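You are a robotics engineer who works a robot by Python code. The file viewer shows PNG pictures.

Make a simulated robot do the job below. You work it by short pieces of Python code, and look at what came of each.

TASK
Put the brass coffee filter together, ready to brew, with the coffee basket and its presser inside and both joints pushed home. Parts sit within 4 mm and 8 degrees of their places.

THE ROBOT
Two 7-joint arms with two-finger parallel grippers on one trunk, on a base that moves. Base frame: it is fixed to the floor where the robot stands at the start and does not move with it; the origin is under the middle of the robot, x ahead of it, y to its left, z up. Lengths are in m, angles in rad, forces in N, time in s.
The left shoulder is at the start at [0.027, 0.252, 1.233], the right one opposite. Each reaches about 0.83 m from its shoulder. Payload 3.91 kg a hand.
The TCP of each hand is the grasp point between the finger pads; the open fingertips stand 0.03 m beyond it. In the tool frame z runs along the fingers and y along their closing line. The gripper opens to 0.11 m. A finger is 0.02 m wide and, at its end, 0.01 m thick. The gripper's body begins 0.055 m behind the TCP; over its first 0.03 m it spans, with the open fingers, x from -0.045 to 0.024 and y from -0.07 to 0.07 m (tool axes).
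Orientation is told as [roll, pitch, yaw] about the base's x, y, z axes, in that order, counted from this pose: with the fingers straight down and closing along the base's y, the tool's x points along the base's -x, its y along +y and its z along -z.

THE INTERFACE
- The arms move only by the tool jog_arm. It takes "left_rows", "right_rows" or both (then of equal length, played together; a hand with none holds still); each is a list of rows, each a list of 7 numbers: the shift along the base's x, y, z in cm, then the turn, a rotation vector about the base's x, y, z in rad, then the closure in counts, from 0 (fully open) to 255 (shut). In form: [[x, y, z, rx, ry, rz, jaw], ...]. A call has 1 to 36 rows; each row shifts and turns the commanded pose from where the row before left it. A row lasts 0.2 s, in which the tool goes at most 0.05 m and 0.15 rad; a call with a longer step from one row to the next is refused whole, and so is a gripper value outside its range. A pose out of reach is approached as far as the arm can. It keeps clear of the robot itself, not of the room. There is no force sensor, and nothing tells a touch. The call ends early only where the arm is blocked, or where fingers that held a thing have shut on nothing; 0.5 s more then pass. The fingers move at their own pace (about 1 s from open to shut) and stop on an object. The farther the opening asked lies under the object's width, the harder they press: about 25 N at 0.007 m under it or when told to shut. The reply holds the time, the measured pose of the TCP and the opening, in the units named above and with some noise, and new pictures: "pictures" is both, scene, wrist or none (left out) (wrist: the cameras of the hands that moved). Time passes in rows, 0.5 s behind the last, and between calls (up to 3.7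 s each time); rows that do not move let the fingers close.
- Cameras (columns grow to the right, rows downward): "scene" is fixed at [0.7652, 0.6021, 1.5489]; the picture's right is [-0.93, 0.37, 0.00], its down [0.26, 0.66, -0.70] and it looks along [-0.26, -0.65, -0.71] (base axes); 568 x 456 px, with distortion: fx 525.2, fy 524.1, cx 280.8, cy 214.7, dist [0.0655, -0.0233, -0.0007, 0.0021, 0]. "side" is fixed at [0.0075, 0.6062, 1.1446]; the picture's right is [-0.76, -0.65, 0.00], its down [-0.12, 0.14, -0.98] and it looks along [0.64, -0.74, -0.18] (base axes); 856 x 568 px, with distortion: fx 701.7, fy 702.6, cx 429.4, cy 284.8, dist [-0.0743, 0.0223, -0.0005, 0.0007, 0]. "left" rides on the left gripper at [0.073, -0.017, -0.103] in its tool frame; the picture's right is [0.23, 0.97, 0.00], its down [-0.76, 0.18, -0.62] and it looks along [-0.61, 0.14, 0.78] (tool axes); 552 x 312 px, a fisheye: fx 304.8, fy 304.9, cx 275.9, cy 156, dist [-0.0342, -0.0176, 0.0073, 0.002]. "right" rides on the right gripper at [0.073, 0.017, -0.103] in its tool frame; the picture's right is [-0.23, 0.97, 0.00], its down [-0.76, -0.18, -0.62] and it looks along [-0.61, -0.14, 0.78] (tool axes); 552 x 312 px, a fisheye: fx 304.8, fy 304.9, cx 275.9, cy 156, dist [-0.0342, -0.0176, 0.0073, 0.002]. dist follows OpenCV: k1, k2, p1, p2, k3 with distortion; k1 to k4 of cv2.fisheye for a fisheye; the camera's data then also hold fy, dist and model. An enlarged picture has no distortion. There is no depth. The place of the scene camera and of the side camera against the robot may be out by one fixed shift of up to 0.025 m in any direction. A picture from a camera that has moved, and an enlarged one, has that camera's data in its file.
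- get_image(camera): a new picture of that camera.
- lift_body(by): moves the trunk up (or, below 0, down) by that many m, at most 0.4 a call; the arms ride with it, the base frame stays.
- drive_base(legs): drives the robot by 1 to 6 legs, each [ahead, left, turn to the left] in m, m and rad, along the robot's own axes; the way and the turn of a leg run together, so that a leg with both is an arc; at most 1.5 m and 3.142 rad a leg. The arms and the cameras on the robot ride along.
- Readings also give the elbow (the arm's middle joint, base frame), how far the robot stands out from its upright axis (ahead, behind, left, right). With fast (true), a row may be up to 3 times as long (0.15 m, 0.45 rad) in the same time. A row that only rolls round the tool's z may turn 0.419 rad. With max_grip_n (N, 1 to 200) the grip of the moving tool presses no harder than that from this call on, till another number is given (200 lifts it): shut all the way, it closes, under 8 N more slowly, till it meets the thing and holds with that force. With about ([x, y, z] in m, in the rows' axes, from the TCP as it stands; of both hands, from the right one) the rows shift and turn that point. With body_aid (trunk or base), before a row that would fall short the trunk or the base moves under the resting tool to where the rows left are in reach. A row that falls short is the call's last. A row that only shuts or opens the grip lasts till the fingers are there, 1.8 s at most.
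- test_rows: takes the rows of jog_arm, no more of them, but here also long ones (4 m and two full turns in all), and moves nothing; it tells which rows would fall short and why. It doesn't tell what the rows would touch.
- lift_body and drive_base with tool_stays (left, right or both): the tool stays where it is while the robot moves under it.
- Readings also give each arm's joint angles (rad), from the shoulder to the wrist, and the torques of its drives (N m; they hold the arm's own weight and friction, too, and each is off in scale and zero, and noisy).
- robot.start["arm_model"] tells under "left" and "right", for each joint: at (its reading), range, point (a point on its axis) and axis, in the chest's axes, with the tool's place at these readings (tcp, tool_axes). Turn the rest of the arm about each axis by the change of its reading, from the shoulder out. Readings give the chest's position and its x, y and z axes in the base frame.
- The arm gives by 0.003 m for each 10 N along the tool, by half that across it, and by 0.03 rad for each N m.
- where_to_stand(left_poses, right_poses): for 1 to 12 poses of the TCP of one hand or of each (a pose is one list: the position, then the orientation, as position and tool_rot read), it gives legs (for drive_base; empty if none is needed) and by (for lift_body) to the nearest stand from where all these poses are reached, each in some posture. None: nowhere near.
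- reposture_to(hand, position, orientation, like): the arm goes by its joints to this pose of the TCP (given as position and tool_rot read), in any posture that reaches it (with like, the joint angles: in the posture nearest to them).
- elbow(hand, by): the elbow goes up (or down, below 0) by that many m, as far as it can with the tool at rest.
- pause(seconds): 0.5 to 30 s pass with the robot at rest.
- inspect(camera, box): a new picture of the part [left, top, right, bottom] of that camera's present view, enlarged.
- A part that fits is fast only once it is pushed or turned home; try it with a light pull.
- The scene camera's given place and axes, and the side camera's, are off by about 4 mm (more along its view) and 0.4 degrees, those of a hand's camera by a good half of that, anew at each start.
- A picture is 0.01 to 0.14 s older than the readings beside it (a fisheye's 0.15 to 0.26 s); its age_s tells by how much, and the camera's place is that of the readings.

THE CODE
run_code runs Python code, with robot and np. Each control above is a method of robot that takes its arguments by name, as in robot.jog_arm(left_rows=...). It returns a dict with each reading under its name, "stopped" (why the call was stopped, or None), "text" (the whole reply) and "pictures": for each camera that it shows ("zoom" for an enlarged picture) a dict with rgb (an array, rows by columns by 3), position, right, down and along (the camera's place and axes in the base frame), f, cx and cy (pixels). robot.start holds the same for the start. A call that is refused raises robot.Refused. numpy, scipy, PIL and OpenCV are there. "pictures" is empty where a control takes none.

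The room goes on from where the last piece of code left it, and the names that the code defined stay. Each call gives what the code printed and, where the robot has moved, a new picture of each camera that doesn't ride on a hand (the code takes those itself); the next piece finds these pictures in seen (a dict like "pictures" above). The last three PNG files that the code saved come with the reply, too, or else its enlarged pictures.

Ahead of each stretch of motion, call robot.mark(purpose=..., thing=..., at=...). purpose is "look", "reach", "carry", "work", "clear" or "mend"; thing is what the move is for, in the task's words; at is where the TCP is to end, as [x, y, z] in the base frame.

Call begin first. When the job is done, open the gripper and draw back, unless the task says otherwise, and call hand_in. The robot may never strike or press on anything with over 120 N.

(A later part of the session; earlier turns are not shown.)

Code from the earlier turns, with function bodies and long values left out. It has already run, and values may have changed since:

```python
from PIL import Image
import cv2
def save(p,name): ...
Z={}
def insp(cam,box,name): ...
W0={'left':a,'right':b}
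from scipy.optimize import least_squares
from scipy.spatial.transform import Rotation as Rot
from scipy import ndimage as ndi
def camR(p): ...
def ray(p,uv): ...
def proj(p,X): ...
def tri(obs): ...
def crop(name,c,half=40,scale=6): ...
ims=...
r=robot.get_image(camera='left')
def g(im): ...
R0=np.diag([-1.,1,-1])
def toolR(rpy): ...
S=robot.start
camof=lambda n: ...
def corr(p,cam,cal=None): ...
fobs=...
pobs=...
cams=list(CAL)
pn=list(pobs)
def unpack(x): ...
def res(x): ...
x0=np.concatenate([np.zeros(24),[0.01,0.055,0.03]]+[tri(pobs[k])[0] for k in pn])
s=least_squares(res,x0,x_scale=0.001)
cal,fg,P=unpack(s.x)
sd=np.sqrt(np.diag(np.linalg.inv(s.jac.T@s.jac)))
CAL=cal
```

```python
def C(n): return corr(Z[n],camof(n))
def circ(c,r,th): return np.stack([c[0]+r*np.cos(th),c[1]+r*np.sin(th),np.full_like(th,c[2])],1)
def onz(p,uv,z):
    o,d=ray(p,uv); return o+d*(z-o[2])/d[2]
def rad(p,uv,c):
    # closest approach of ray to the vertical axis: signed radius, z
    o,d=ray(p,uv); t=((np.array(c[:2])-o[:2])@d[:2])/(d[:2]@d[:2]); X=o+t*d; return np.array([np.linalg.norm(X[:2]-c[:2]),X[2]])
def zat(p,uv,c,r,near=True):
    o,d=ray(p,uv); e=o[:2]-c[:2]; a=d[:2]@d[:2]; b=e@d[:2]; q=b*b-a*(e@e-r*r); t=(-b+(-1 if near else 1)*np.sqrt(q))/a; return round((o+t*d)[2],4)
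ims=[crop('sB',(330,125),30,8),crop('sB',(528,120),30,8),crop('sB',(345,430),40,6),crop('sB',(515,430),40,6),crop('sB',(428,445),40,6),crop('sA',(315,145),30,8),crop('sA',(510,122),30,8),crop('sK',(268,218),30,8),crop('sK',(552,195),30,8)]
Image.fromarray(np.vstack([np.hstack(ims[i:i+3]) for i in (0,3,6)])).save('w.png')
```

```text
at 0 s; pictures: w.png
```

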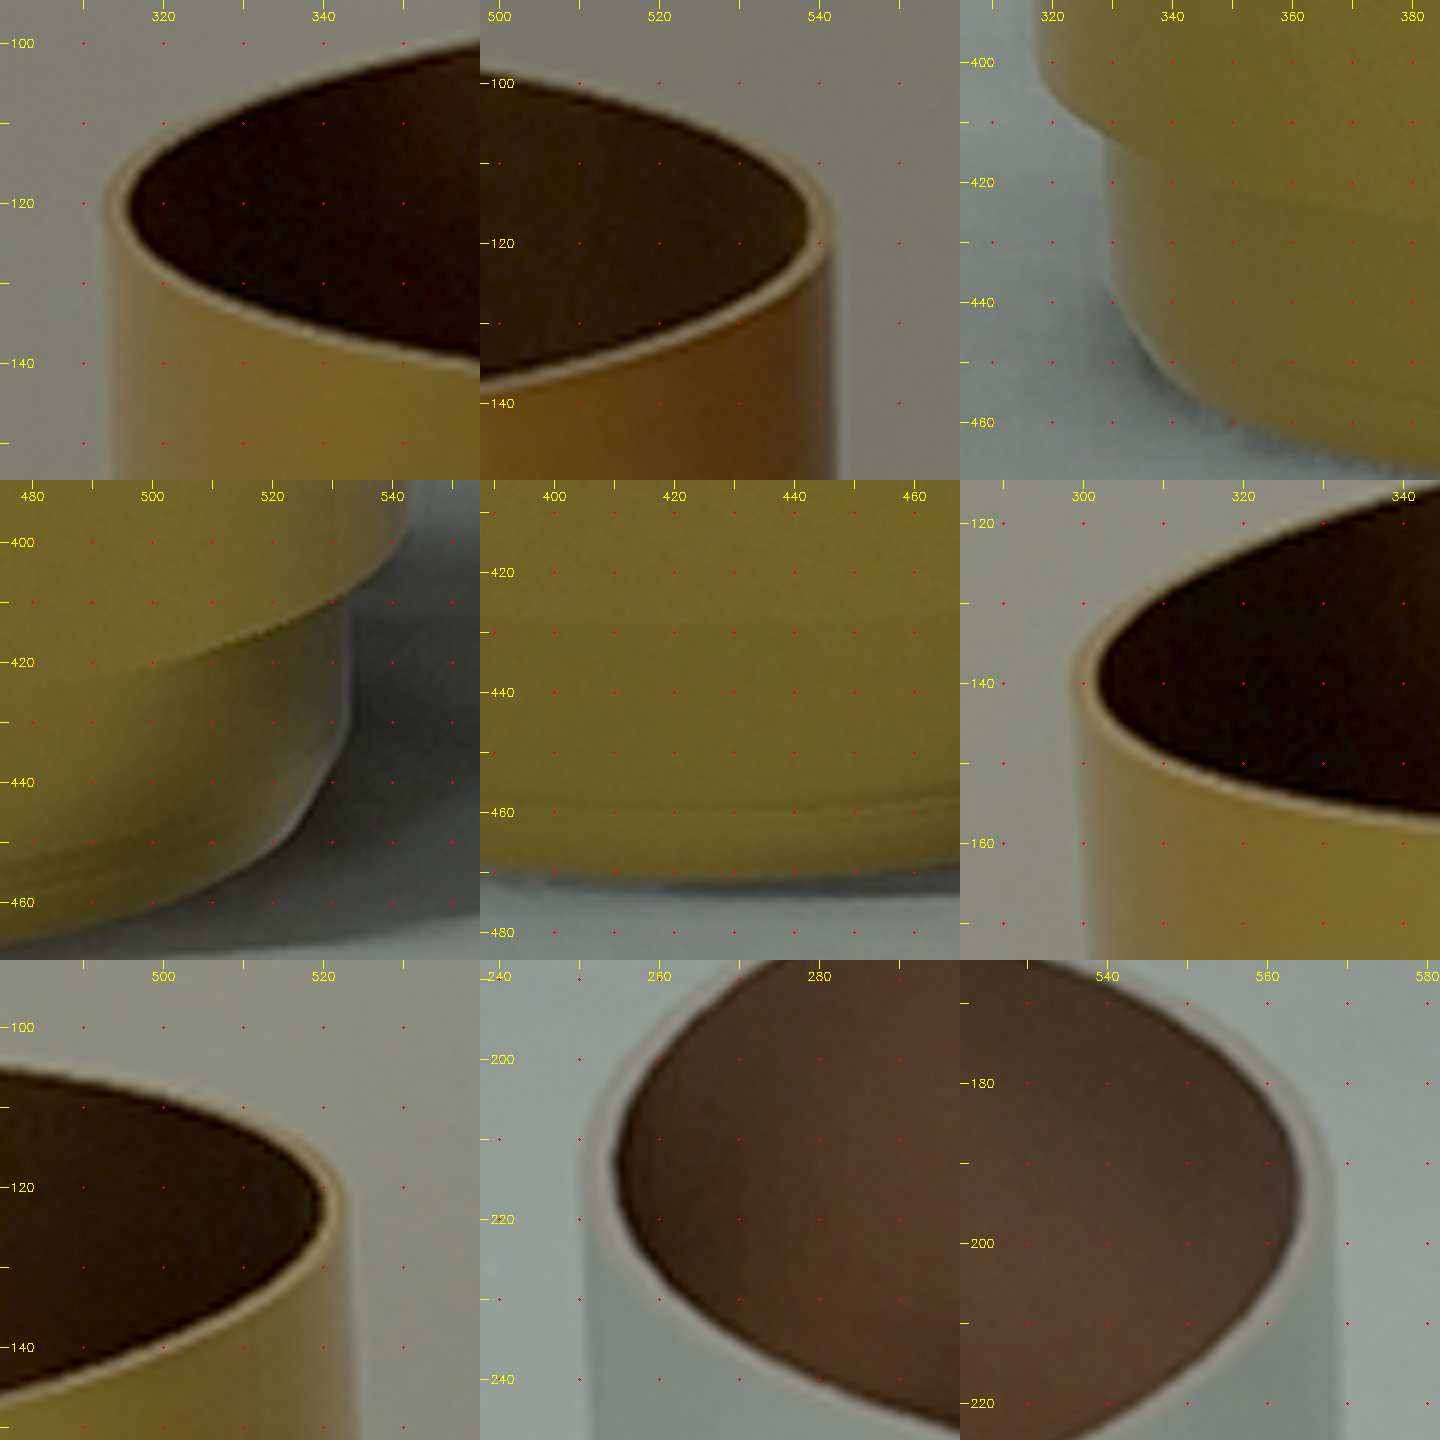

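```python
def pr(lbl,n,k,a,b):
    u=rad(C(n),a,P[k]);v=rad(C(n),b,P[k]);print(lbl,'r=%.2f z=%.4f'%(500*(u[0]+v[0]),(u[1]+v[1])/2),u,v)
pr('B out','sB','B',(312.5,120.5),(541.7,117));pr('B in','sB','B',(315.7,120.5),(538.6,117))
pr('B shoulder','sB','B',(317.5,398),(543,395));pr('B spig','sB','B',(328.7,430),(533,429))
pr('A out','sA','A',(298.5,139.5),(523,122.5));pr('A in','sA','A',(301.7,139.5),(520.2,122.5));pr('A bot','sA','A',(317,402),(538,380))
pr('K out','sK','K',(250.3,213),(568.2,194));pr('K in','sK','K',(254.3,213),(564.2,194));pr('K bot','sK','K',(259,403),(575,380))
pr('L top','sL','L',(229,322),(629,266));pr('L bot','sL','L',(235,395),(633,338));pr('L knob','sL','L',(365,195),(484,180));pr('L knob low','sL','L',(367,226),(486,208));pr('L neck','sL','L',(393,275),(466,268))
pr('P disc','sP','P',(306,400),(549,408));pr('P knob','sP','P',(391,178),(475,180));pr('P knob low','sP','P',(390,233),(473,236));pr('P stem','sP','P',(413,300),(446,300))
print('B shoulder z',zat(C('sB'),(428,428.5),P['B'],0.0294),'B cham',zat(C('sB'),(428,458.5),P['B'],0.0266),'B bottom',zat(C('sB'),(428,471.5),P['B'],0.0245))
print('K bottom',zat(C('sK'),(400,456),P['K'],0.0255),'A bottom',zat(C('sA'),(410,430),P['A'],0.0285))
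print('coffee',zat(C('sK'),(440,222),P['K'],0.0245,False),zat(C('cK'),(278,143),P['K'],0.0245,False),zat(C('cK'),(278,143),P['K'],0.0235,False))
print('lid bottom',zat(C('sL'),(400,446),P['L'],0.032),zat(C('sL'),(400,373),P['L'],0.032))
# finger profile from the left hand camera, on the plane tool x=+0.01
T=np.array(S['left_position']);R=toolR(S['left_tool_rot'])
for n,uvs in (('lF1',[(370,212),(322,202),(265,191),(225,203),(135,305),(100,355),(60,362),(0,360)]),('lF2',[(206,156),(248,164),(295,173),(380,290),(435,380),(500,415),(538,428)])):
    for uv in uvs:
        o,d=ray(C(n),uv);o=R.T@(o-T);d=R.T@d
        print(n,uv,[(o+d*(x-o[0])/d[0]).round(4) for x in (0.0098,0.008)])
for uv in [(723.5,519.5),(735,518),(752,516),(758,490),(755,420),(757,380),(762,371),(773,367),(773,300),(770,250),(773,200),(771,135)]:
    o,d=ray(C('sLF'),uv);o=R.T@(o-T);d=R.T@d
    print(uv,[(o+d*(x-o[0])/d[0]).round(4) for x in (0.0098,0.009)])
```

```text
B out r=29.01 z=0.9051 [0.0292 0.905 ] [0.0288 0.9052]
B in r=28.21 z=0.9051 [0.0284 0.9049] [0.028  0.9052]
B shoulder r=28.91 z=0.8319 [0.0288 0.832 ] [0.029  0.8318]
B spig r=26.23 z=0.8230 [0.0261 0.8233] [0.0264 0.8227]
A out r=29.06 z=0.8940 [0.029 0.894] [0.0292 0.8939]
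A in r=28.29 z=0.8939 [0.0282 0.8939] [0.0284 0.894 ]
A bot r=29.09 z=0.8195 [0.0284 0.8196] [0.0298 0.8195]
K out r=25.65 z=0.8534 [0.0256 0.8536] [0.0257 0.8532]
K in r=25.01 z=0.8534 [0.0249 0.8535] [0.0251 0.8533]
K bot r=25.70 z=0.8207 [0.0254 0.8207] [0.026  0.8207]
L top r=30.44 z=0.8311 [0.0304 0.8308] [0.0305 0.8314]
L bot r=30.39 z=0.8186 [0.0302 0.8184] [0.0305 0.8188]
L knob r=9.02 z=0.8487 [0.0091 0.8487] [0.009  0.8487]
L knob low r=9.04 z=0.8437 [0.0091 0.8434] [0.009  0.8439]
L neck r=5.54 z=0.8344 [0.0056 0.8346] [0.0055 0.8342]
P disc r=22.11 z=0.8233 [0.0219 0.8229] [0.0223 0.8237]
P knob r=7.58 z=0.8660 [0.0076 0.8659] [0.0076 0.8662]
P knob low r=7.51 z=0.8555 [0.0075 0.8554] [0.0076 0.8556]
P stem r=2.99 z=0.8430 [0.0029 0.8429] [0.003  0.8432]
B shoulder z 0.8323 B cham 0.8236 B bottom 0.8195
K bottom 0.8197 A bottom 0.8185
coffee 0.8409 0.8414 0.8428
lid bottom 0.8193 0.8313
lF1 (370, 212) [array([ 0.0098, -0.0558,  0.0276]), array([ 0.008 , -0.0568,  0.0312])]
lF1 (322, 202) [array([ 0.0098, -0.0592,  0.0276]), array([ 0.008 , -0.0603,  0.0312])]
lF1 (265, 191) [array([ 0.0098, -0.0632,  0.0275]), array([ 0.008 , -0.0644,  0.0311])]
lF1 (225, 203) [array([ 0.0098, -0.0649,  0.0244]), array([ 0.008 , -0.0662,  0.0279])]
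lF1 (135, 305) [array([ 0.0098, -0.0649,  0.0079]), array([ 0.008 , -0.0662,  0.011 ])]
lF1 (100, 355) [array([ 0.0098, -0.0644,  0.0012]), array([ 0.008 , -0.0657,  0.0041])]
lF1 (60, 362) [array([ 0.0098, -0.0661, -0.0004]), array([ 0.008 , -0.0674,  0.0024])]
lF1 (0, 360) [array([ 0.0098, -0.0691, -0.0015]), array([ 0.008 , -0.0705,  0.0013])]
lF2 (206, 156) [array([0.0098, 0.0557, 0.0276]), array([0.008 , 0.0578, 0.0312])]
lF2 (248, 164) [array([0.0098, 0.0593, 0.0277]), array([0.008 , 0.0615, 0.0314])]
lF2 (295, 173) [array([0.0098, 0.0633, 0.0279]), array([0.008 , 0.0656, 0.0315])]
lF2 (380, 290) [array([0.0098, 0.0642, 0.0126]), array([0.008 , 0.0666, 0.0158])]
lF2 (435, 380) [array([0.0098, 0.064 , 0.0021]), array([0.008 , 0.0663, 0.005 ])]
lF2 (500, 415) [array([ 0.0098,  0.0676, -0.0007]), array([0.008 , 0.07  , 0.0022])]
lF2 (538, 428) [array([ 0.0098,  0.07  , -0.0013]), array([0.008 , 0.0725, 0.0015])]
(723.5, 519.5) [array([ 0.0098, -0.0561,  0.0275]), array([ 0.009 , -0.0569,  0.0274])]
(735, 518) [array([ 0.0098, -0.0592,  0.0271]), array([ 0.009, -0.06 ,  0.027])]
(752, 516) [array([ 0.0098, -0.0639,  0.0265]), array([ 0.009 , -0.0647,  0.0265])]
(758, 490) [array([ 0.0098, -0.0656,  0.0214]), array([ 0.009 , -0.0664,  0.0214])]
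(755, 420) [array([ 0.0098, -0.065 ,  0.008 ]), array([ 0.009 , -0.0658,  0.0079])]
(757, 380) [array([ 0.0098, -0.0656,  0.0003]), array([ 0.009 , -0.0664,  0.0002])]
(762, 371) [array([ 0.0098, -0.067 , -0.0015]), array([ 0.009 , -0.0678, -0.0016])]
(773, 367) [array([ 0.0098, -0.0701, -0.0025]), array([ 0.009 , -0.0709, -0.0026])]
(773, 300) [array([ 0.0098, -0.0703, -0.0153]), array([ 0.009 , -0.0711, -0.0154])]
(770, 250) [array([ 0.0098, -0.0695, -0.0247]), array([ 0.009 , -0.0703, -0.0248])]
(773, 200) [array([ 0.0098, -0.0705, -0.0342]), array([ 0.009 , -0.0713, -0.0343])]
(771, 135) [array([ 0.0098, -0.0701, -0.0462]), array([ 0.009 , -0.0709, -0.0464])]
at 0 s; pictures: none, as the robot has not moved
```

```python
sc=robot.get_image(camera='scene')['pictures']['scene']; sd_=robot.get_image(camera='side')['pictures']['side']
def und(p,uv):
    K=np.array([[p['f'],0,p['cx']],[0,p['fy'],p['cy']],[0,0,1]]); pts=np.array([[uv]],float)
    n=(cv2.fisheye.undistortPoints(pts,K,np.array(p['dist'])) if p.get('model')=='fisheye' else cv2.undistortPoints(pts,K,np.array(p['dist'])))[0,0]
    return (p['cx']+p['f']*n[0],p['cy']+p['f']*n[1])
for uv in [(377,153),(492,455),(109,171),(58,455),(280,159)]: print(uv,onz(corr(sc,'scene'),und(sc,uv),0.819))
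for uv in [(468,395),(494,385),(445,332)]: print('foot',uv,onz(corr(sc,'scene'),und(sc,uv),0.0))
print('post',tri([(corr(sc,'scene'),und(sc,(281,140))),(corr(sd_,'side'),und(sd_,(602,372)))]))
LP=[[0.809,0.153,0.96,0,0,0],[0.809,0.153,1.06,0,0,0],[0.650,0.136,0.872,0,0,0],[0.667,0.258,0.865,0,0,0]]
RP=[[0.809,0.153,0.96,0,0,0],[0.809,0.153,1.06,0,0,0],[0.719,-0.087,0.90,0,0,0],[0.501,-0.119,0.88,0,0,0]]
print(robot.where_to_stand(left_poses=LP)['text'])
print(robot.where_to_stand(right_poses=RP)['text'])
print(robot.where_to_stand(left_poses=LP,right_poses=RP)['text'])
print(robot.where_to_stand(left_poses=LP+RP[2:])['text'])
insp('scene',[380,110,568,420],'cLegs')
```

```text
(377, 153) [ 0.264  -0.1364  0.819 ]
(492, 455) [0.4323 0.4642 0.819 ]
(109, 171) [ 0.8047 -0.2875  0.819 ]
(58, 455) [0.9537 0.2567 0.819 ]
(280, 159) [ 0.4639 -0.1947  0.819 ]
foot (468, 395) [-0.0169  0.1345  0.    ]
foot (494, 385) [-0.1099  0.136   0.    ]
foot (445, 332) [-0.0794 -0.0743  0.    ]
post (array([ 0.4435, -0.2358,  0.8426]), [np.float64(7.0), np.float64(7.0)])
legs: [[0.3, 0.225, 0.0], [0.0, 0.0, -0.262]]
by: -0.1
legs: [[0.3, 0.225, 0.0]]
by: 0.0
legs: [[0.375, 0.375, 0.0], [0.0, 0.0, -0.524]]
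by: 0.0
legs: [[0.075, 0.15, 0.0], [0.0, 0.0, -1.047]]
by: -0.1
at 0 s; pictures: scene, side, cLegs.png
```

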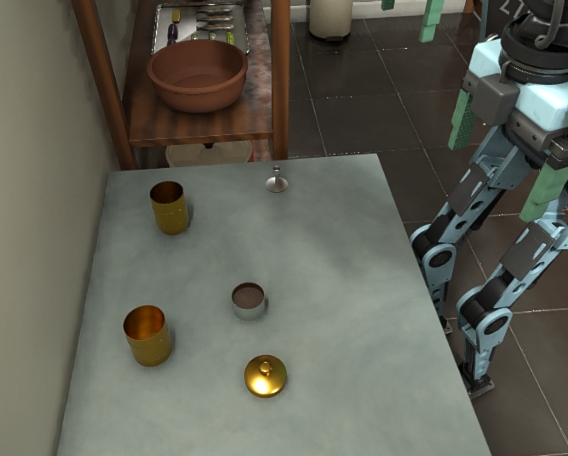

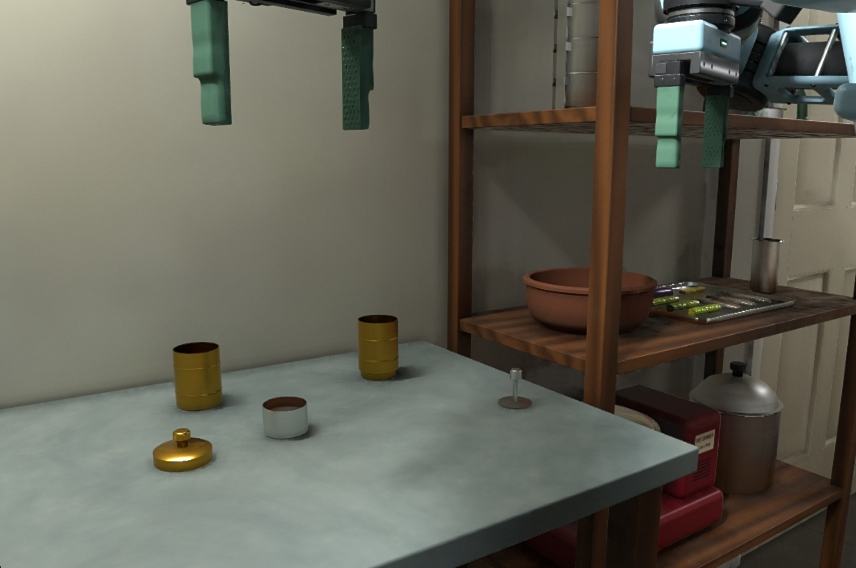

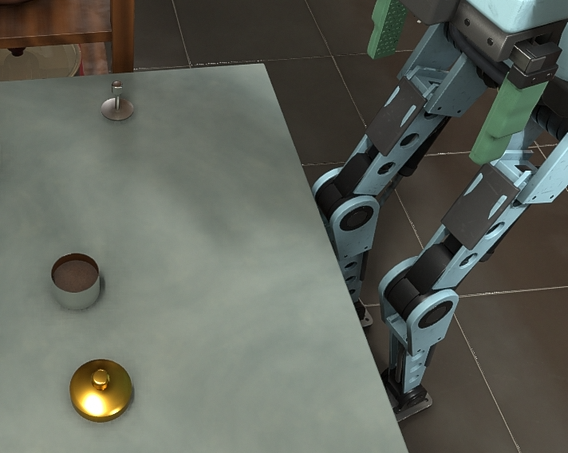

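```python
def ony(p,uv,y):
    o,d=ray(p,uv); return o+d*(y-o[1])/d[1]
for lbl,uv,y in [('knee c',(432,312),0.18),('knee front',(380,280),0.09),('thigh front',(470,168),0.10),('thigh top',(515,125),0.10),('r knee front',(313,187),-0.16),('r thigh top',(432,30),-0.16)]: print(lbl,ony(C('cLegs'),uv,y))
AM=robot.start['arm_model']
def fk(h,q):
    m=AM[h];T=np.eye(4);pts=[]
    for a,p,ax,qq in zip(m['at'],m['point'],m['axis'],q):
        pts.append((T@[*p,1])[:3]);R=Rot.from_rotvec(np.array(ax)/np.linalg.norm(ax)*(qq-a)).as_matrix();M=np.eye(4);M[:3,:3]=R;M[:3,3]=p-R@p;T=T@M
    return (T@[*m['tcp'],1])[:3],T[:3,:3]@np.array(m['tool_axes']).T,np.array(pts)
def ik(h,pos,rpy,base,q0):
    Rb=Rot.from_euler('z',base[2]).as_matrix();Rc=Rb@np.array(S['chest axes']).T;pc=Rb@S['chest position']+[base[0],base[1],0]
    rg=np.array(AM[h]['range'])
    def f(q):
        p,R,_=fk(h,q);return np.r_[(Rc@p+pc-pos)*10,Rot.from_matrix((Rc@R)@toolR(rpy).T).as_rotvec()*3,0.01*(q-q0)]
    s=least_squares(f,q0,bounds=(rg[:,0],rg[:,1]));return s.x,np.abs(s.fun[:6]).max(),fk(h,s.x)[2][3]@Rc.T+pc
q=np.array(S['left_joint angles'])
for nm,pos in [('B',[0.719,-0.087,0.895]),('A',[0.809,0.153,0.95]),('K',[0.65,0.136,0.872]),('A',[0.809,0.153,1.05]),('P',[0.501,-0.119,0.88]),('L',[0.667,0.258,0.865])]:
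    q,e,el=ik('left',np.array(pos),[0,0,-0.77],[0.0986,0.0554,-0.77],q);print(nm,q.round(2),round(e,4),el.round(2))
insp('side',[560,300,700,440],'sPost');insp('scene',[235,100,330,180],'cPost')
```

```text
knee c [0.1075 0.18   0.528 ]
knee front [0.1317 0.09   0.5048]
thigh front [0.059  0.1    0.7482]
thigh top [0.0103 0.1    0.8137]
r knee front [ 0.0915 -0.16    0.4521]
r thigh top [-0.0679 -0.16    0.7706]
B [ 1.49  0.77 -1.49  1.31  1.38 -1.37  0.55] 0.0 [0.62 0.2  1.15]
A [ 1.49  1.3  -1.44  1.4   1.52 -1.38  0.1 ] 0.0 [0.59 0.36 1.2 ]
K [ 1.31  1.42 -1.57  1.97  1.29 -1.15  0.61] 0.0 [0.57 0.4  1.19]
A [ 1.66  1.33 -1.35  1.44  1.53 -1.63  0.11] 0.0 [0.59 0.37 1.22]
P [ 1.32  0.66 -1.45  1.87  1.14 -1.51  1.21] 0.0001 [0.6  0.17 1.1 ]
L [ 1.22  1.68 -1.61  1.92  1.39 -0.96  0.3 ] 0.0001 [0.52 0.46 1.24]
at 0 s; pictures: sPost.png, cPost.png
```

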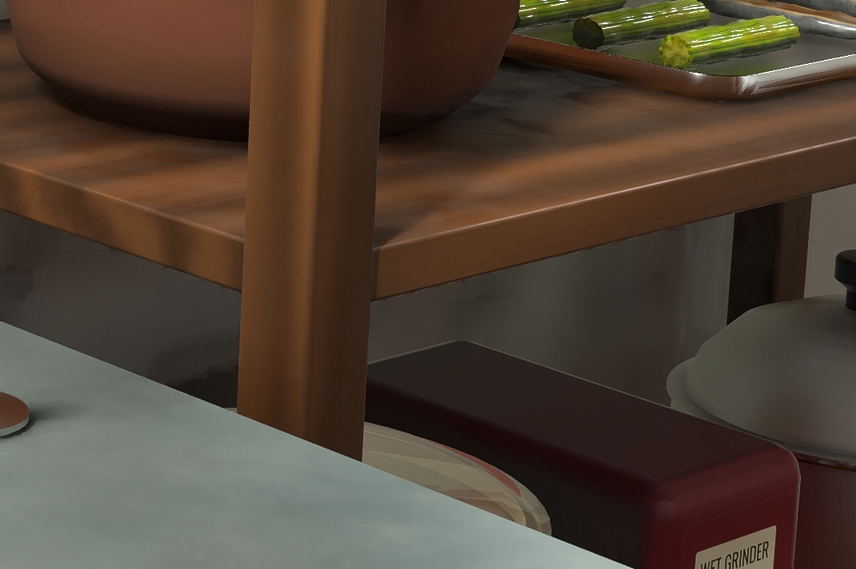

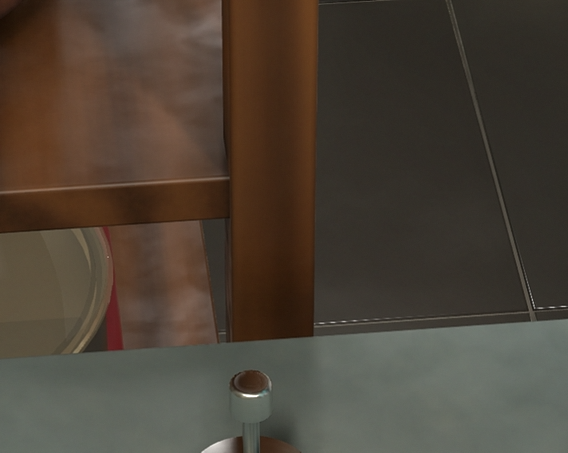

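```python
X,e=tri([(C('sPost'),(243,240)),(C('cPost'),(229,178))]);nn=np.array([0.963,-0.27,0]);tt=np.array([0.27,0.963,0]);print(X,e,X@nn,X@tt)
robot.mark(purpose='reach',thing='upper chamber of the brass coffee filter',at=[0.605,-0.024,1.18])
r=robot.drive_base(legs=[[0.0724,0.0906,-0.77]]);print(r['text'])
```

```text
[ 0.4644 -0.2348  0.8621] [np.float64(0.6), np.float64(0.6)] 0.5106310350200801 -0.10072554357287057
time: 6.6
left_position: [0.588, 0.05, 1.1827]
left_tool_rot: [0.0, 0.001, -0.616]
left_grip_width: 0.1101
left_joint angles: [1.899, 0.986, -1.241, 1.913, 1.759, -1.93, 0.969]
left_joint torques: [12.87, -0.37, 6.76, -0.99, 0.0, -0.02, -0.05]
left_elbow: [0.5642, 0.336, 1.259]
right_position: [0.2532, -0.1904, 1.1546]
right_tool_rot: [0.001, -0.003, -0.617]
right_grip_width: 0.11
right_joint angles: [1.852, 0.497, -1.203, 2.285, 1.855, -1.838, 1.831]
right_joint torques: [13.51, -0.3, 6.23, -1.29, 0.08, -0.02, 0.02]
right_elbow: [0.1264, -0.4534, 1.2559]
trunk travel left (down, up): [-0.486, 0.028]
robot x, y, heading: [0.0766, 0.0518, -0.617]
stands out: [0.47, 0.28, 0.588, 0.457]
chest position: [0.0811, 0.0458, 1.2379]
chest axes: [[0.7923, -0.5606, -0.2409], [0.5776, 0.8163, 0.0], [0.1966, -0.1391, 0.9706]]
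stopped in leg 1: the robot was blocked (the scanner: something stands in the base's way); the commanded pose is now the measured one
at 7 s; pictures: scene, side
```

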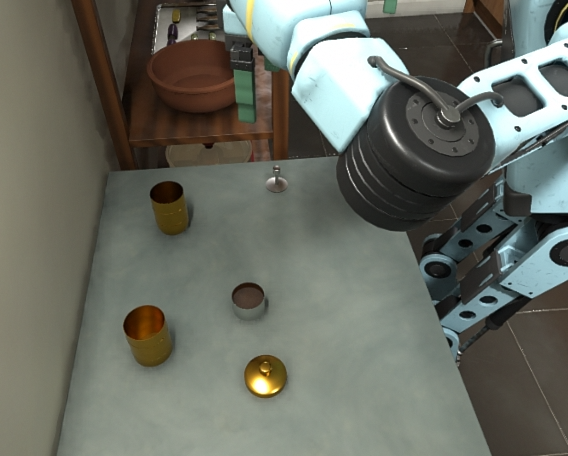

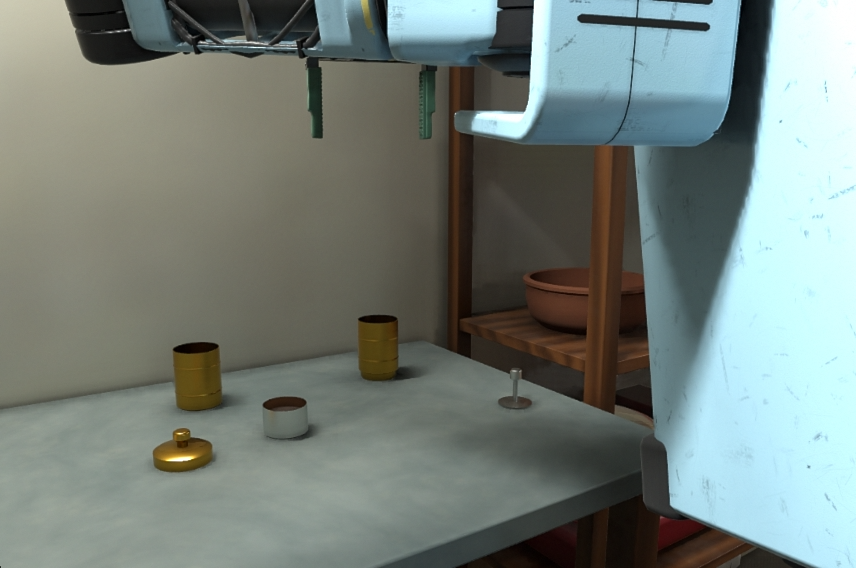

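```python
last=r
cur=np.array(r['left_position']);rows=[]
for pos in [[0.719,-0.087,0.96],[0.719,-0.087,0.885],[0.719,-0.087,0.99],[0.809,0.153,0.99],[0.809,0.153,0.93],[0.809,0.153,1.03],[0.65,0.136,0.872],[0.809,0.153,1.06],[0.501,-0.119,0.88],[0.809,0.153,1.06],[0.667,0.258,0.86]]:
    rows.append(list((np.array(pos)-cur)*100)+[0,0,0,0]);cur=np.array(pos)
print(robot.test_rows(left_rows=rows)['text'])
def projfull(p,X):
    c=(np.atleast_2d(X)-p['position'])@camR(p).T;K=np.array([[p['f'],0,p['cx']],[0,p['fy'],p['cy']],[0,0,1]])
    if p.get('model')=='fisheye': return cv2.fisheye.projectPoints(c[None],np.zeros(3),np.zeros(3),K,np.array(p['dist']))[0][0]
    return cv2.projectPoints(c,np.zeros(3),np.zeros(3),K,np.array(p['dist']))[0][:,0]
def look(name,X,half):
    cam=camof(name);p=robot.get_image(camera=cam)['pictures'][cam];u,v=projfull(corr(p,cam),np.array(X,float))[0];H,W=p['rgb'].shape[:2]
    return insp(cam,[int(max(0,u-half)),int(max(0,v-half)),int(min(W,u+half)),int(min(H,v+half))],name)
look('lB1',P['B']-[0,0,0.03],50)
look('sF1',np.array(r['left_position'])-[0,0,0.02],70)
save(robot.get_image(camera='left')['pictures']['left'],'w.png')
print(proj(C('lB1'),P['B']))
T=np.array(r['left_position']);R=toolR(r['left_tool_rot'])
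print(proj(C('sF1'),np.array([T+R@(fg*[sx,sy,1]) for sy in(-1,1) for sx in (-1,1)])))
p=Z['lB1'];print(R.T@(p['position']-T),camR(p)@R)
```

```text
every row is in reach
[[282.174  348.3721]]
[[621.8314 318.3382]
 [637.7284 316.5854]
 [227.058  313.191 ]
 [233.7601 311.2498]]
[ 0.0729 -0.0166 -0.104 ] [[ 0.2297  0.9733  0.002 ]
 [-0.761   0.1809 -0.623 ]
 [-0.6067  0.1416  0.7822]]
at 7 s; pictures: scene, side, lB1.png, sF1.png, w.png
```

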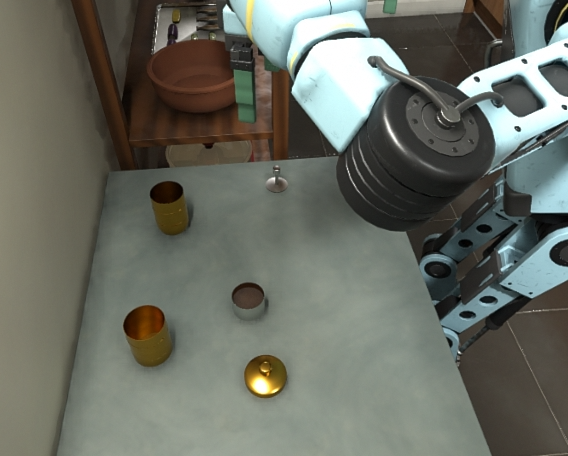

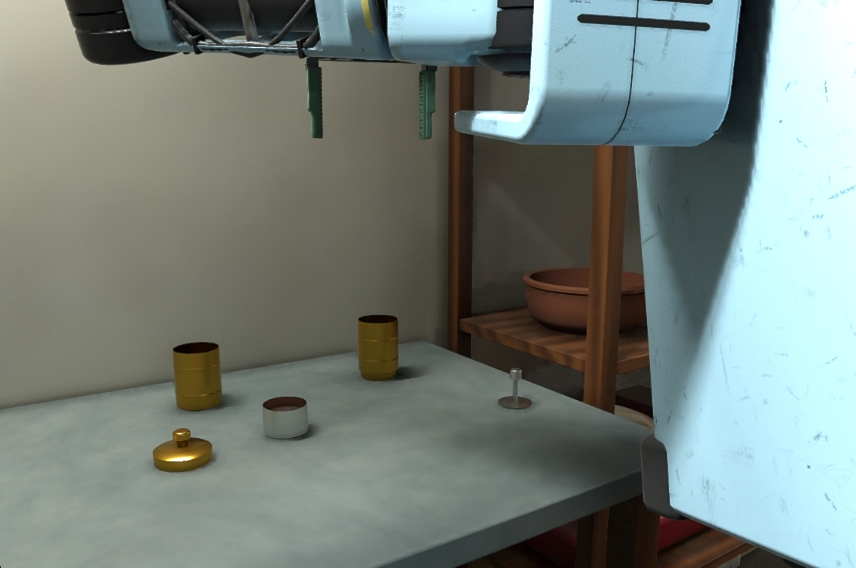

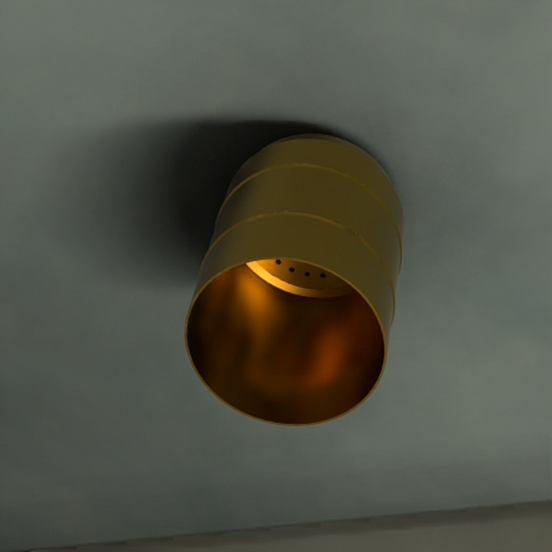

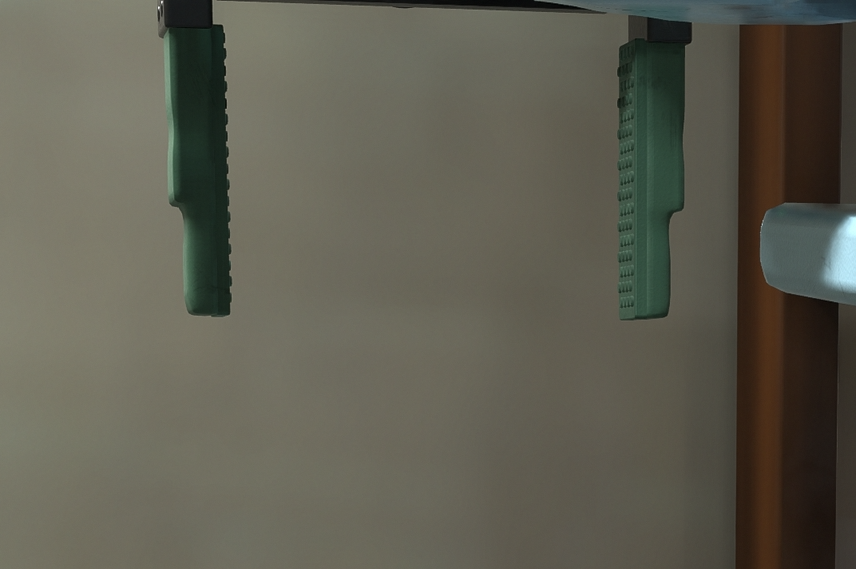

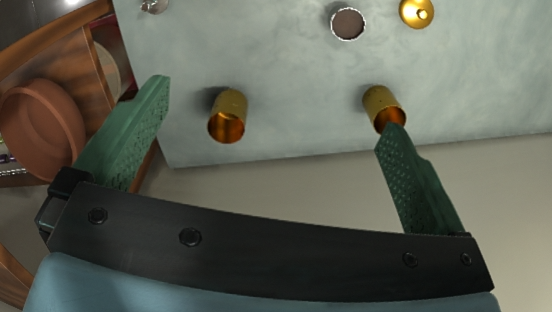

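```python
def edges(p,c,r,sign,w=6,th=None,chan=None,axis=None):
    # sign +1: brighter outside the circle; -1 darker outside; 0 any colour change
    if th is None: th=np.linspace(0,2*np.pi,120,endpoint=False)
    im=ndi.gaussian_filter(p['rgb'].astype(float),(0.7,0.7,0))
    a=proj(p,circ(c,r,th));t=proj(p,circ(c,r,th+0.01))-a;n=np.stack([t[:,1],-t[:,0]],1);n/=np.linalg.norm(n,axis=1)[:,None]
    n*=np.sign(((a-proj(p,c))*n).sum(1))[:,None]
    s=np.arange(-w,w+0.01,0.25);out=[];H,W=im.shape[:2]
    for ai,ni in zip(a,n):
        q=ai+s[:,None]*ni
        if q.min()<2 or q[:,0].max()>W-3 or q[:,1].max()>H-3: continue
        v=np.stack([ndi.map_coordinates(im[...,k],[q[:,1],q[:,0]],order=1) for k in range(3)],1)
        gv=ndi.gaussian_filter1d(v,2,axis=0,order=1)*4
        gq=np.linalg.norm(gv,axis=1) if sign==0 else sign*(gv@(chan if chan is not None else [1/3]*3))
        i=np.argmax(gq)
        if 1<i<len(s)-2 and gq[i]>2.5: out.append(q[i])
    return np.array(out)
def cres(p,pts,c,r):
    Rm=camR(p);o=np.array(p['position'])
    def f(pts):
        d=np.c_[(pts[:,0]-p['cx'])/p['f'],(pts[:,1]-p['cy'])/p['f'],np.ones(len(pts))]@Rm
        X=o+d*((c[2]-o[2])/d[:,2])[:,None];return np.linalg.norm(X[:,:2]-c[:2],axis=1)-r
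    e=f(pts);return e/np.hypot(f(pts+[.5,0])-f(pts-[.5,0]),f(pts+[0,.5])-f(pts-[0,.5]))
def fitc(p,c,r,sign,ws=(12,5,2.5),fixz=False,**k):
    c=np.array(c,float)
    for w in ws:
        pts=edges(p,c,r,sign,w,**k)
        if fixz: s=least_squares(lambda x:cres(p,pts,np.r_[x,c[2]],r),c[:2],loss='cauchy',f_scale=max(0.5,w/8),x_scale=0.001);c=np.r_[s.x,c[2]]
        else: s=least_squares(lambda x:cres(p,pts,x,r),c,loss='cauchy',f_scale=max(0.5,w/8),x_scale=0.001);c=s.x
    ok=np.abs(s.fun)<1.0
    return c,pts[ok],(int(ok.sum()),round(float(s.fun[ok].std()),2))
def draw(p,circs,pts=None,gam=True):
    im=g(p['rgb']).copy() if gam else p['rgb'].copy()
    for c,r in circs:
        for q in proj(p,circ(c,r,np.linspace(0,2*np.pi,72,endpoint=False))): cv2.circle(im,(int(round(q[0]*16)),int(round(q[1]*16))),14,(255,0,255),-1,cv2.LINE_AA,4)
    if pts is not None:
        for q in pts: cv2.circle(im,(int(round(q[0]*16)),int(round(q[1]*16))),10,(0,255,255),-1,cv2.LINE_AA,4)
    return im
def sheet(ims,name='w.png',cols=2):
    H=max(i.shape[0] for i in ims);W=max(i.shape[1] for i in ims);n=-(-len(ims)//cols);o=np.zeros((n*H,cols*W,3),np.uint8)
    for k,i in enumerate(ims): o[k//cols*H:k//cols*H+i.shape[0],k%cols*W:k%cols*W+i.shape[1]]=i
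    Image.fromarray(o).save(name)
def insp(cam,box,name):
    Z[name]=robot.inspect(camera=cam,box=box)['pictures']['zoom'];return Z[name]
look('lK1',P['K'],40);look('lA1',P['A'],40);look('lL1',P['L'],40);look('lP1',P['P'],40)
RI={'A':0.02825,'B':0.02825,'K':0.025};E={};ims=[]
for n in ['sA','cA','lA1','sB','cB','lB','lB1','sK','cK','lK1']:
    c,pts,q=fitc(C(n),P[n[1]],RI[n[1]],1);E[n]=pts;print(n,c,q,fitc(C(n),P[n[1]],RI[n[1]],1,fixz=True)[0])
    if n[0]=='l':ims.append(draw(C(n),[],pts))
sheet(ims+[draw(C('lL1'),[(P['L'],0.007)]),draw(C('lP1'),[(P['P'],0.006)])],cols=3)
```

```text
sA [0.8086 0.1532 0.8941] (120, 0.3) [0.8102 0.1523 0.8936]
cA [0.8088 0.155  0.8973] (89, 0.2) [0.8089 0.1522 0.8936]
lA1 [0.8078 0.1541 0.8929] (90, 0.12) [0.8073 0.1539 0.8936]
sB [ 0.7193 -0.0867  0.9051] (120, 0.29) [ 0.7201 -0.0875  0.9048]
cB [ 0.7213 -0.0672  0.9233] (120, 0.15) [ 0.7199 -0.0868  0.9048]
lB [ 0.7183 -0.0856  0.9067] (120, 0.17) [ 0.7202 -0.0874  0.9048]
lB1 [ 0.7186 -0.0856  0.9047] (112, 0.19) [ 0.7185 -0.0855  0.9048]
sK [0.6491 0.1363 0.8538] (120, 0.31) [0.6508 0.135  0.853 ]
cK [0.6536 0.1474 0.8703] (101, 0.16) [0.6496 0.1351 0.853 ]
lK1 [0.6497 0.1367 0.8515] (120, 0.15) [0.6492 0.1365 0.853 ]
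at 7 s; pictures: w.png
```

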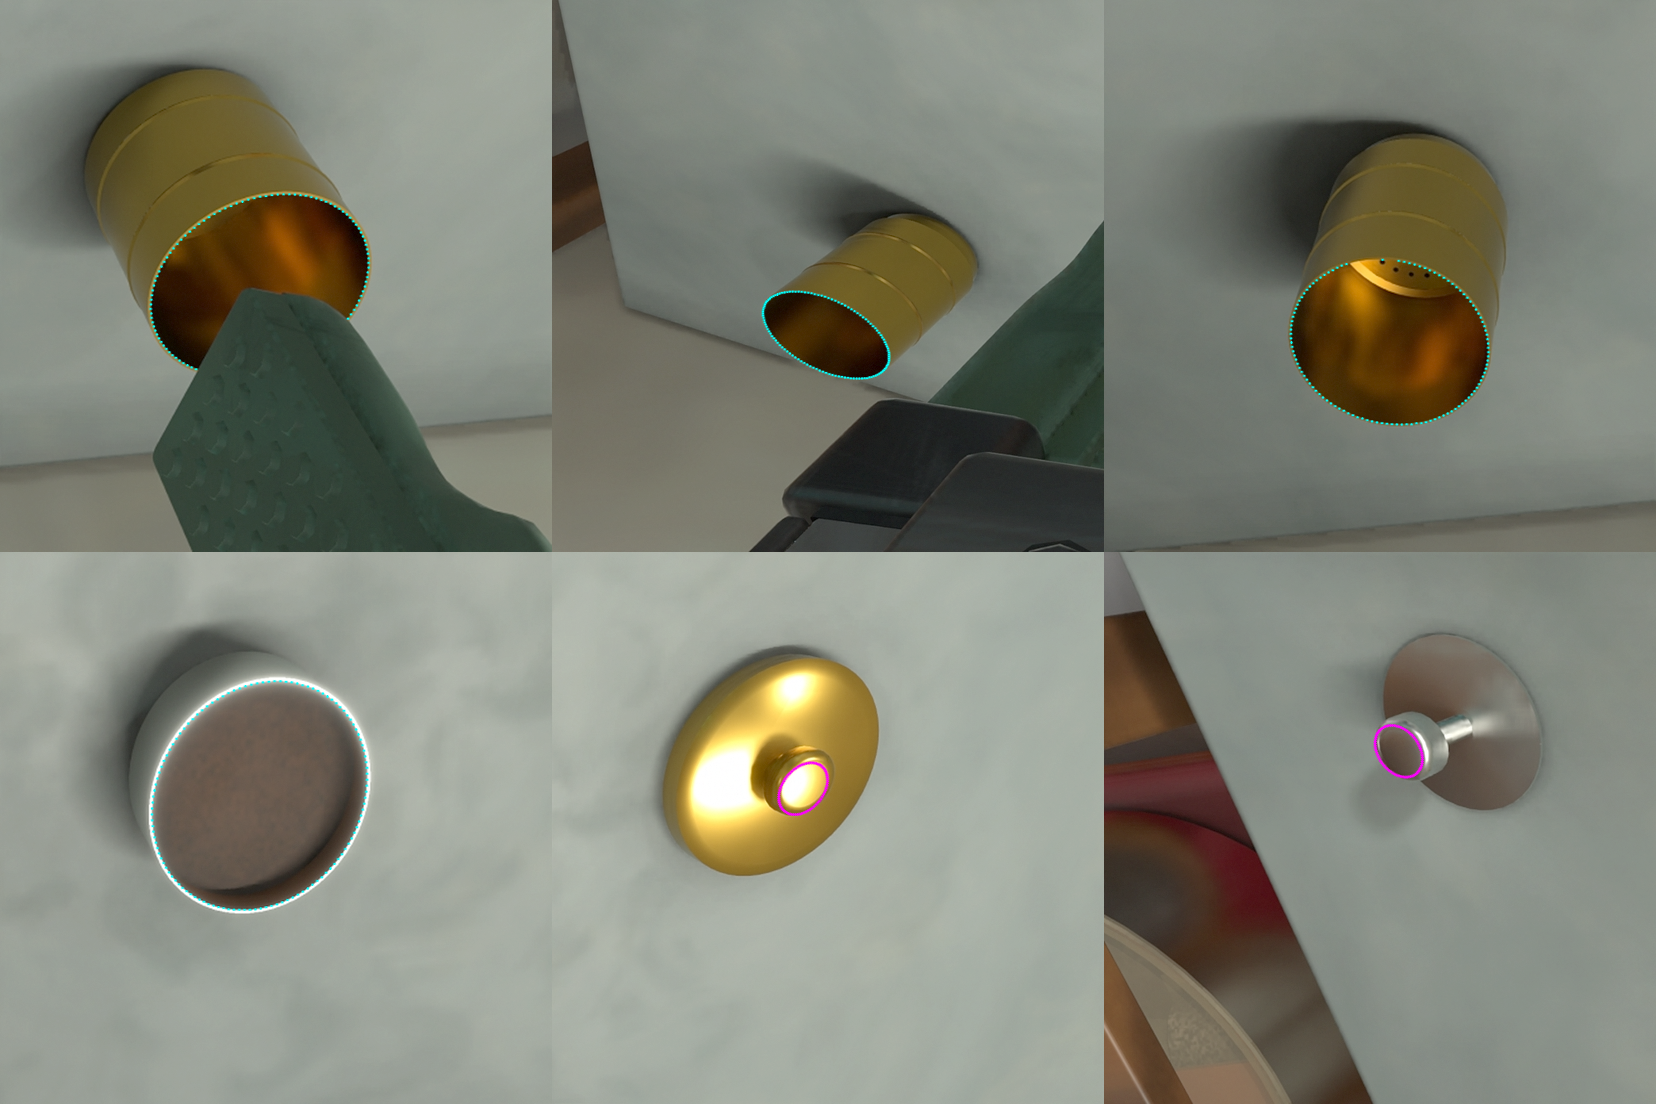

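```python
CMD=np.array(last['left_position'],float);YAW=-0.616;JAW=0.0;LOG=[]
jw=lambda w:float(np.clip(255*(1-w/0.11),0,255))
def plan(wps,blend=0.04,step=0.04,nmin=2):
    pts=[CMD.copy()]+[np.array(w,float) for w in wps];path=[pts[0]]
    for i in range(1,len(pts)-1):
        a,b,c=pts[i-1:i+2];la,lc=np.linalg.norm(a-b),np.linalg.norm(c-b)
        p0=b+(a-b)/la*min(blend,la*(0.5 if i>1 else 0.6));p2=b+(c-b)/lc*min(blend,lc*(0.5 if i<len(pts)-2 else 0.9))
        path+=[(1-t)**2*p0+2*t*(1-t)*b+t*t*p2 for t in np.linspace(0,1,20)]
    path=np.array(path+[pts[-1]]);s=np.r_[0,np.cumsum(np.linalg.norm(np.diff(path,axis=0),axis=1))]
    n=max(nmin,int(np.ceil(1.5*s[-1]/step)));u=np.arange(1,n+1)/n;e=3*u**2-2*u**3
    return np.stack([np.interp(e*s[-1],s,path[:,k]) for k in range(3)],1),e
def go(wps,w=None,yaw=None,rot=(0,0,0),wspan=(0,1),tail=[],**k):
    global CMD,YAW,JAW,last
    kw={x:k.pop(x) for x in ['max_grip_n'] if x in k}
    Q,e=plan(wps,**k);j1=JAW if w is None else jw(w);dy=0 if yaw is None else yaw-YAW
    d=np.diff(np.vstack([CMD,Q]),axis=0)*100;de=np.diff(np.r_[0,e]);rv=np.array(rot,float)+[0,0,dy]
    rows=[[*map(float,d[i]),*map(float,rv*de[i]),int(round(JAW+(j1-JAW)*np.clip((e[i]-wspan[0])/(wspan[1]-wspan[0]),0,1)))] for i in range(len(Q))]
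    rows+=[[0,0,0,0,0,0,int(round(jw(t)))] for t in tail]
    last=robot.jog_arm(left_rows=rows,**kw);CMD=Q[-1].copy();YAW+=dy;JAW=rows[-1][6];rep();return last
def grip(w,n=1,**kw):
    global JAW,last
    JAW=int(round(jw(w)));last=robot.jog_arm(left_rows=[[0,0,0,0,0,0,JAW]]*n,**kw);rep();return last
def rep():
    LOG.append((CMD.copy(),last['left_position'],last['left_tool_rot']))
    print('t',last['time'],'cmd',CMD,'pos',last['left_position'],'rot',last['left_tool_rot'],'w',last['left_grip_width'],'stop',last['stopped'],'\n   q',last['left_joint angles'],'tq',last['left_joint torques'],'elbow',last['left_elbow'],'chest',last['chest position'])
robot.mark(purpose='reach',thing='upper chamber of the brass coffee filter',at=[0.719,-0.086,0.885])
go([[0.7188,-0.086,1.02],[0.7188,-0.086,0.95]],w=0.085,blend=0.07)
look('lB2',P['B'],75);look('sF2',CMD-[0,0,0.02],70)
c,pts,q=fitc(C('lB2'),P['B'],RI['B'],1,ws=(20,8,3));print(c,q)
T=np.array(last['left_position']);R=toolR(last['left_tool_rot']);p=Z['lB2'];print(R.T@(p['position']-T),camR(p)@R)
print(proj(C('sF2'),np.array([T+R@(np.array([fg[0],last['left_grip_width']/2+0.0008,fg[2]])*[sx,sy,1]) for sy in(-1,1) for sx in (-1,1)])))
sheet([draw(C('lB2'),[],pts),g(Z['sF2']['rgb'])])
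```

```text
t 9.4 cmd [ 0.7188 -0.086   0.95  ] pos [0.7205, -0.0862, 0.9511] rot [0.002, 0.002, -0.616] w 0.0859 stop None 
   q [1.623, 0.51, -1.504, 1.04, 1.44, -1.466, 0.532] tq [19.31, 0.49, 6.22, 0.69, -0.05, 0.0, -0.04] elbow [0.5663, 0.1808, 1.1765] chest [0.081, 0.0459, 1.238]
[ 0.7212 -0.0874  0.8996] (4, 0.08)
[ 0.0737 -0.0174 -0.1032] [[ 0.2278  0.9737  0.0017]
 [-0.7609  0.1791 -0.6237]
 [-0.6076  0.1408  0.7817]]
[[543.121  294.6005]
 [554.5106 305.5662]
 [300.7668 304.7571]
 [307.8098 316.1457]]
at 9 s; pictures: scene, side, w.png
```

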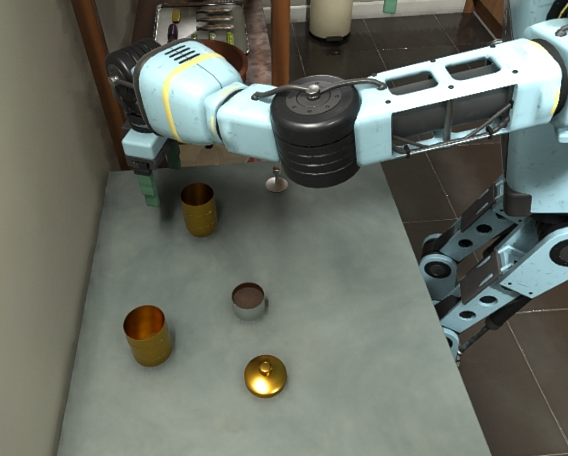

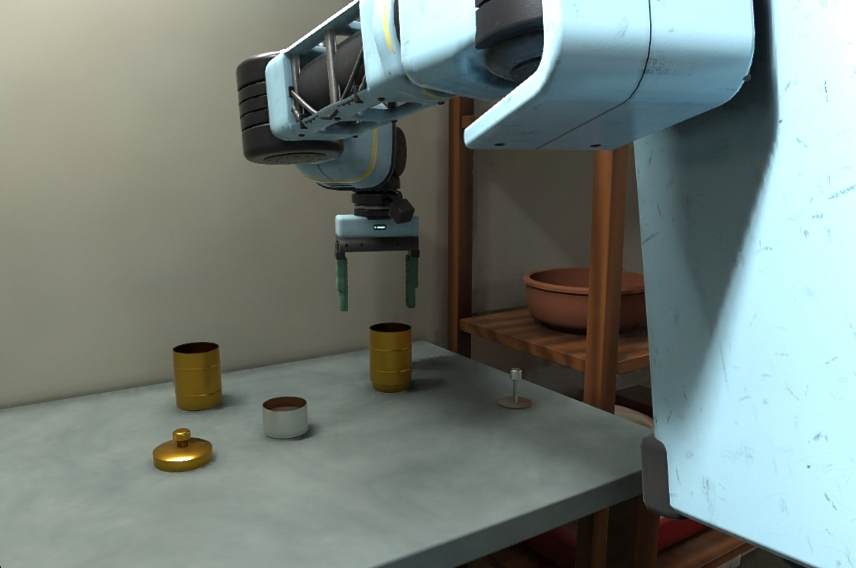

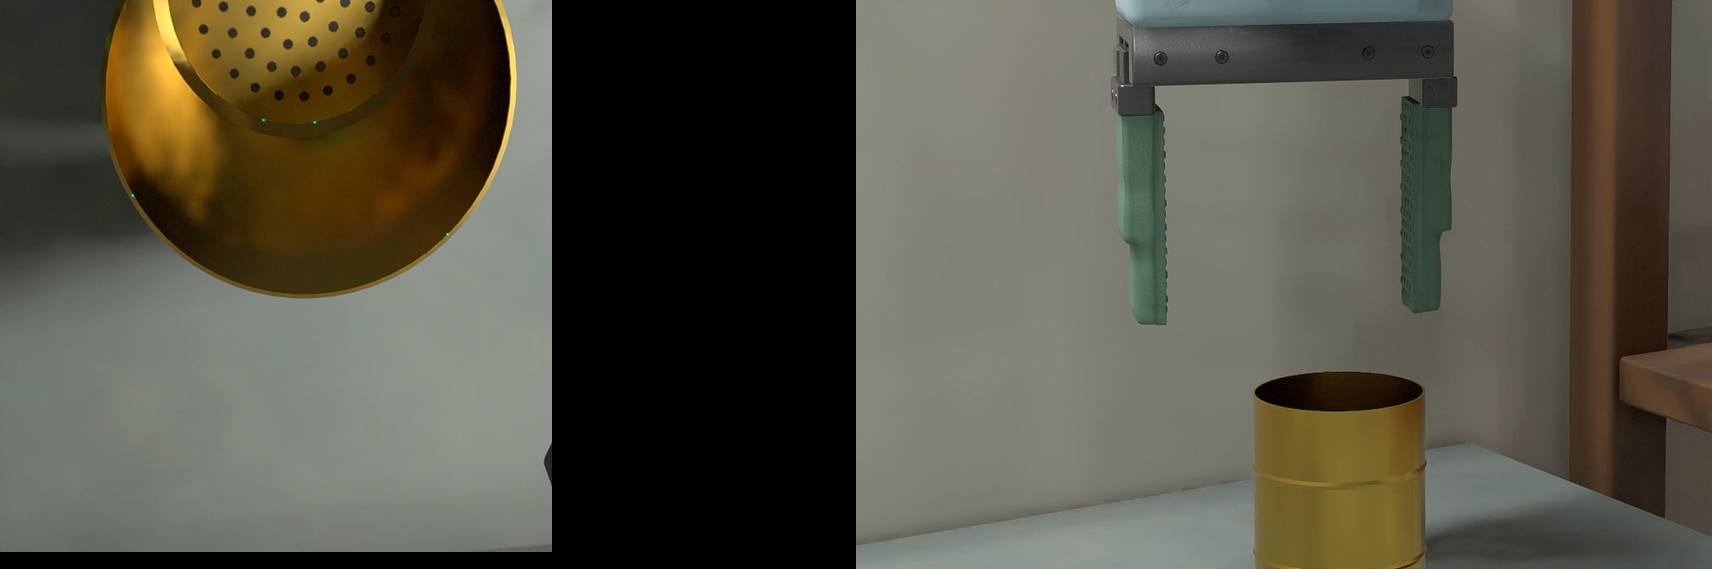

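```python
Bn,e=tri([(corr(sc,'scene'),und(sc,(198,194))),(corr(sd_,'side'),und(sd_,(390.5,327)))]);print(Bn,e)
ims=[]
for n,h in (('lB3',80),('sB3',45),('cB3',42)):
    look(n,Bn-([0,0,0.03] if n[0]!='l' else np.zeros(3)),h);c,pts,q=fitc(C(n),Bn,RI['B'],1,ws=(20,8,3));print(n,c,q,fitc(C(n),np.r_[Bn[:2],0.905],RI['B'],1,ws=(20,8,3),fixz=True)[0]);ims.append(draw(C(n),[],pts))
s2=robot.get_image(camera='scene')['pictures']['scene']
ims.append(cv2.absdiff(s2['rgb'],sc['rgb'])*2)
sheet(ims)
```

```text
[ 0.67   -0.062   0.9056] [np.float64(0.0), np.float64(0.0)]
lB3 [ 0.6822 -0.0652  0.8747] (10, 0.49) [ 0.6705 -0.0616  0.905 ]
sB3 [ 0.6701 -0.0617  0.9052] (120, 0.31) [ 0.6706 -0.0623  0.905 ]
cB3 [ 0.6736 -0.0508  0.9165] (96, 0.4) [ 0.6719 -0.0624  0.905 ]
at 9 s; pictures: w.png
```

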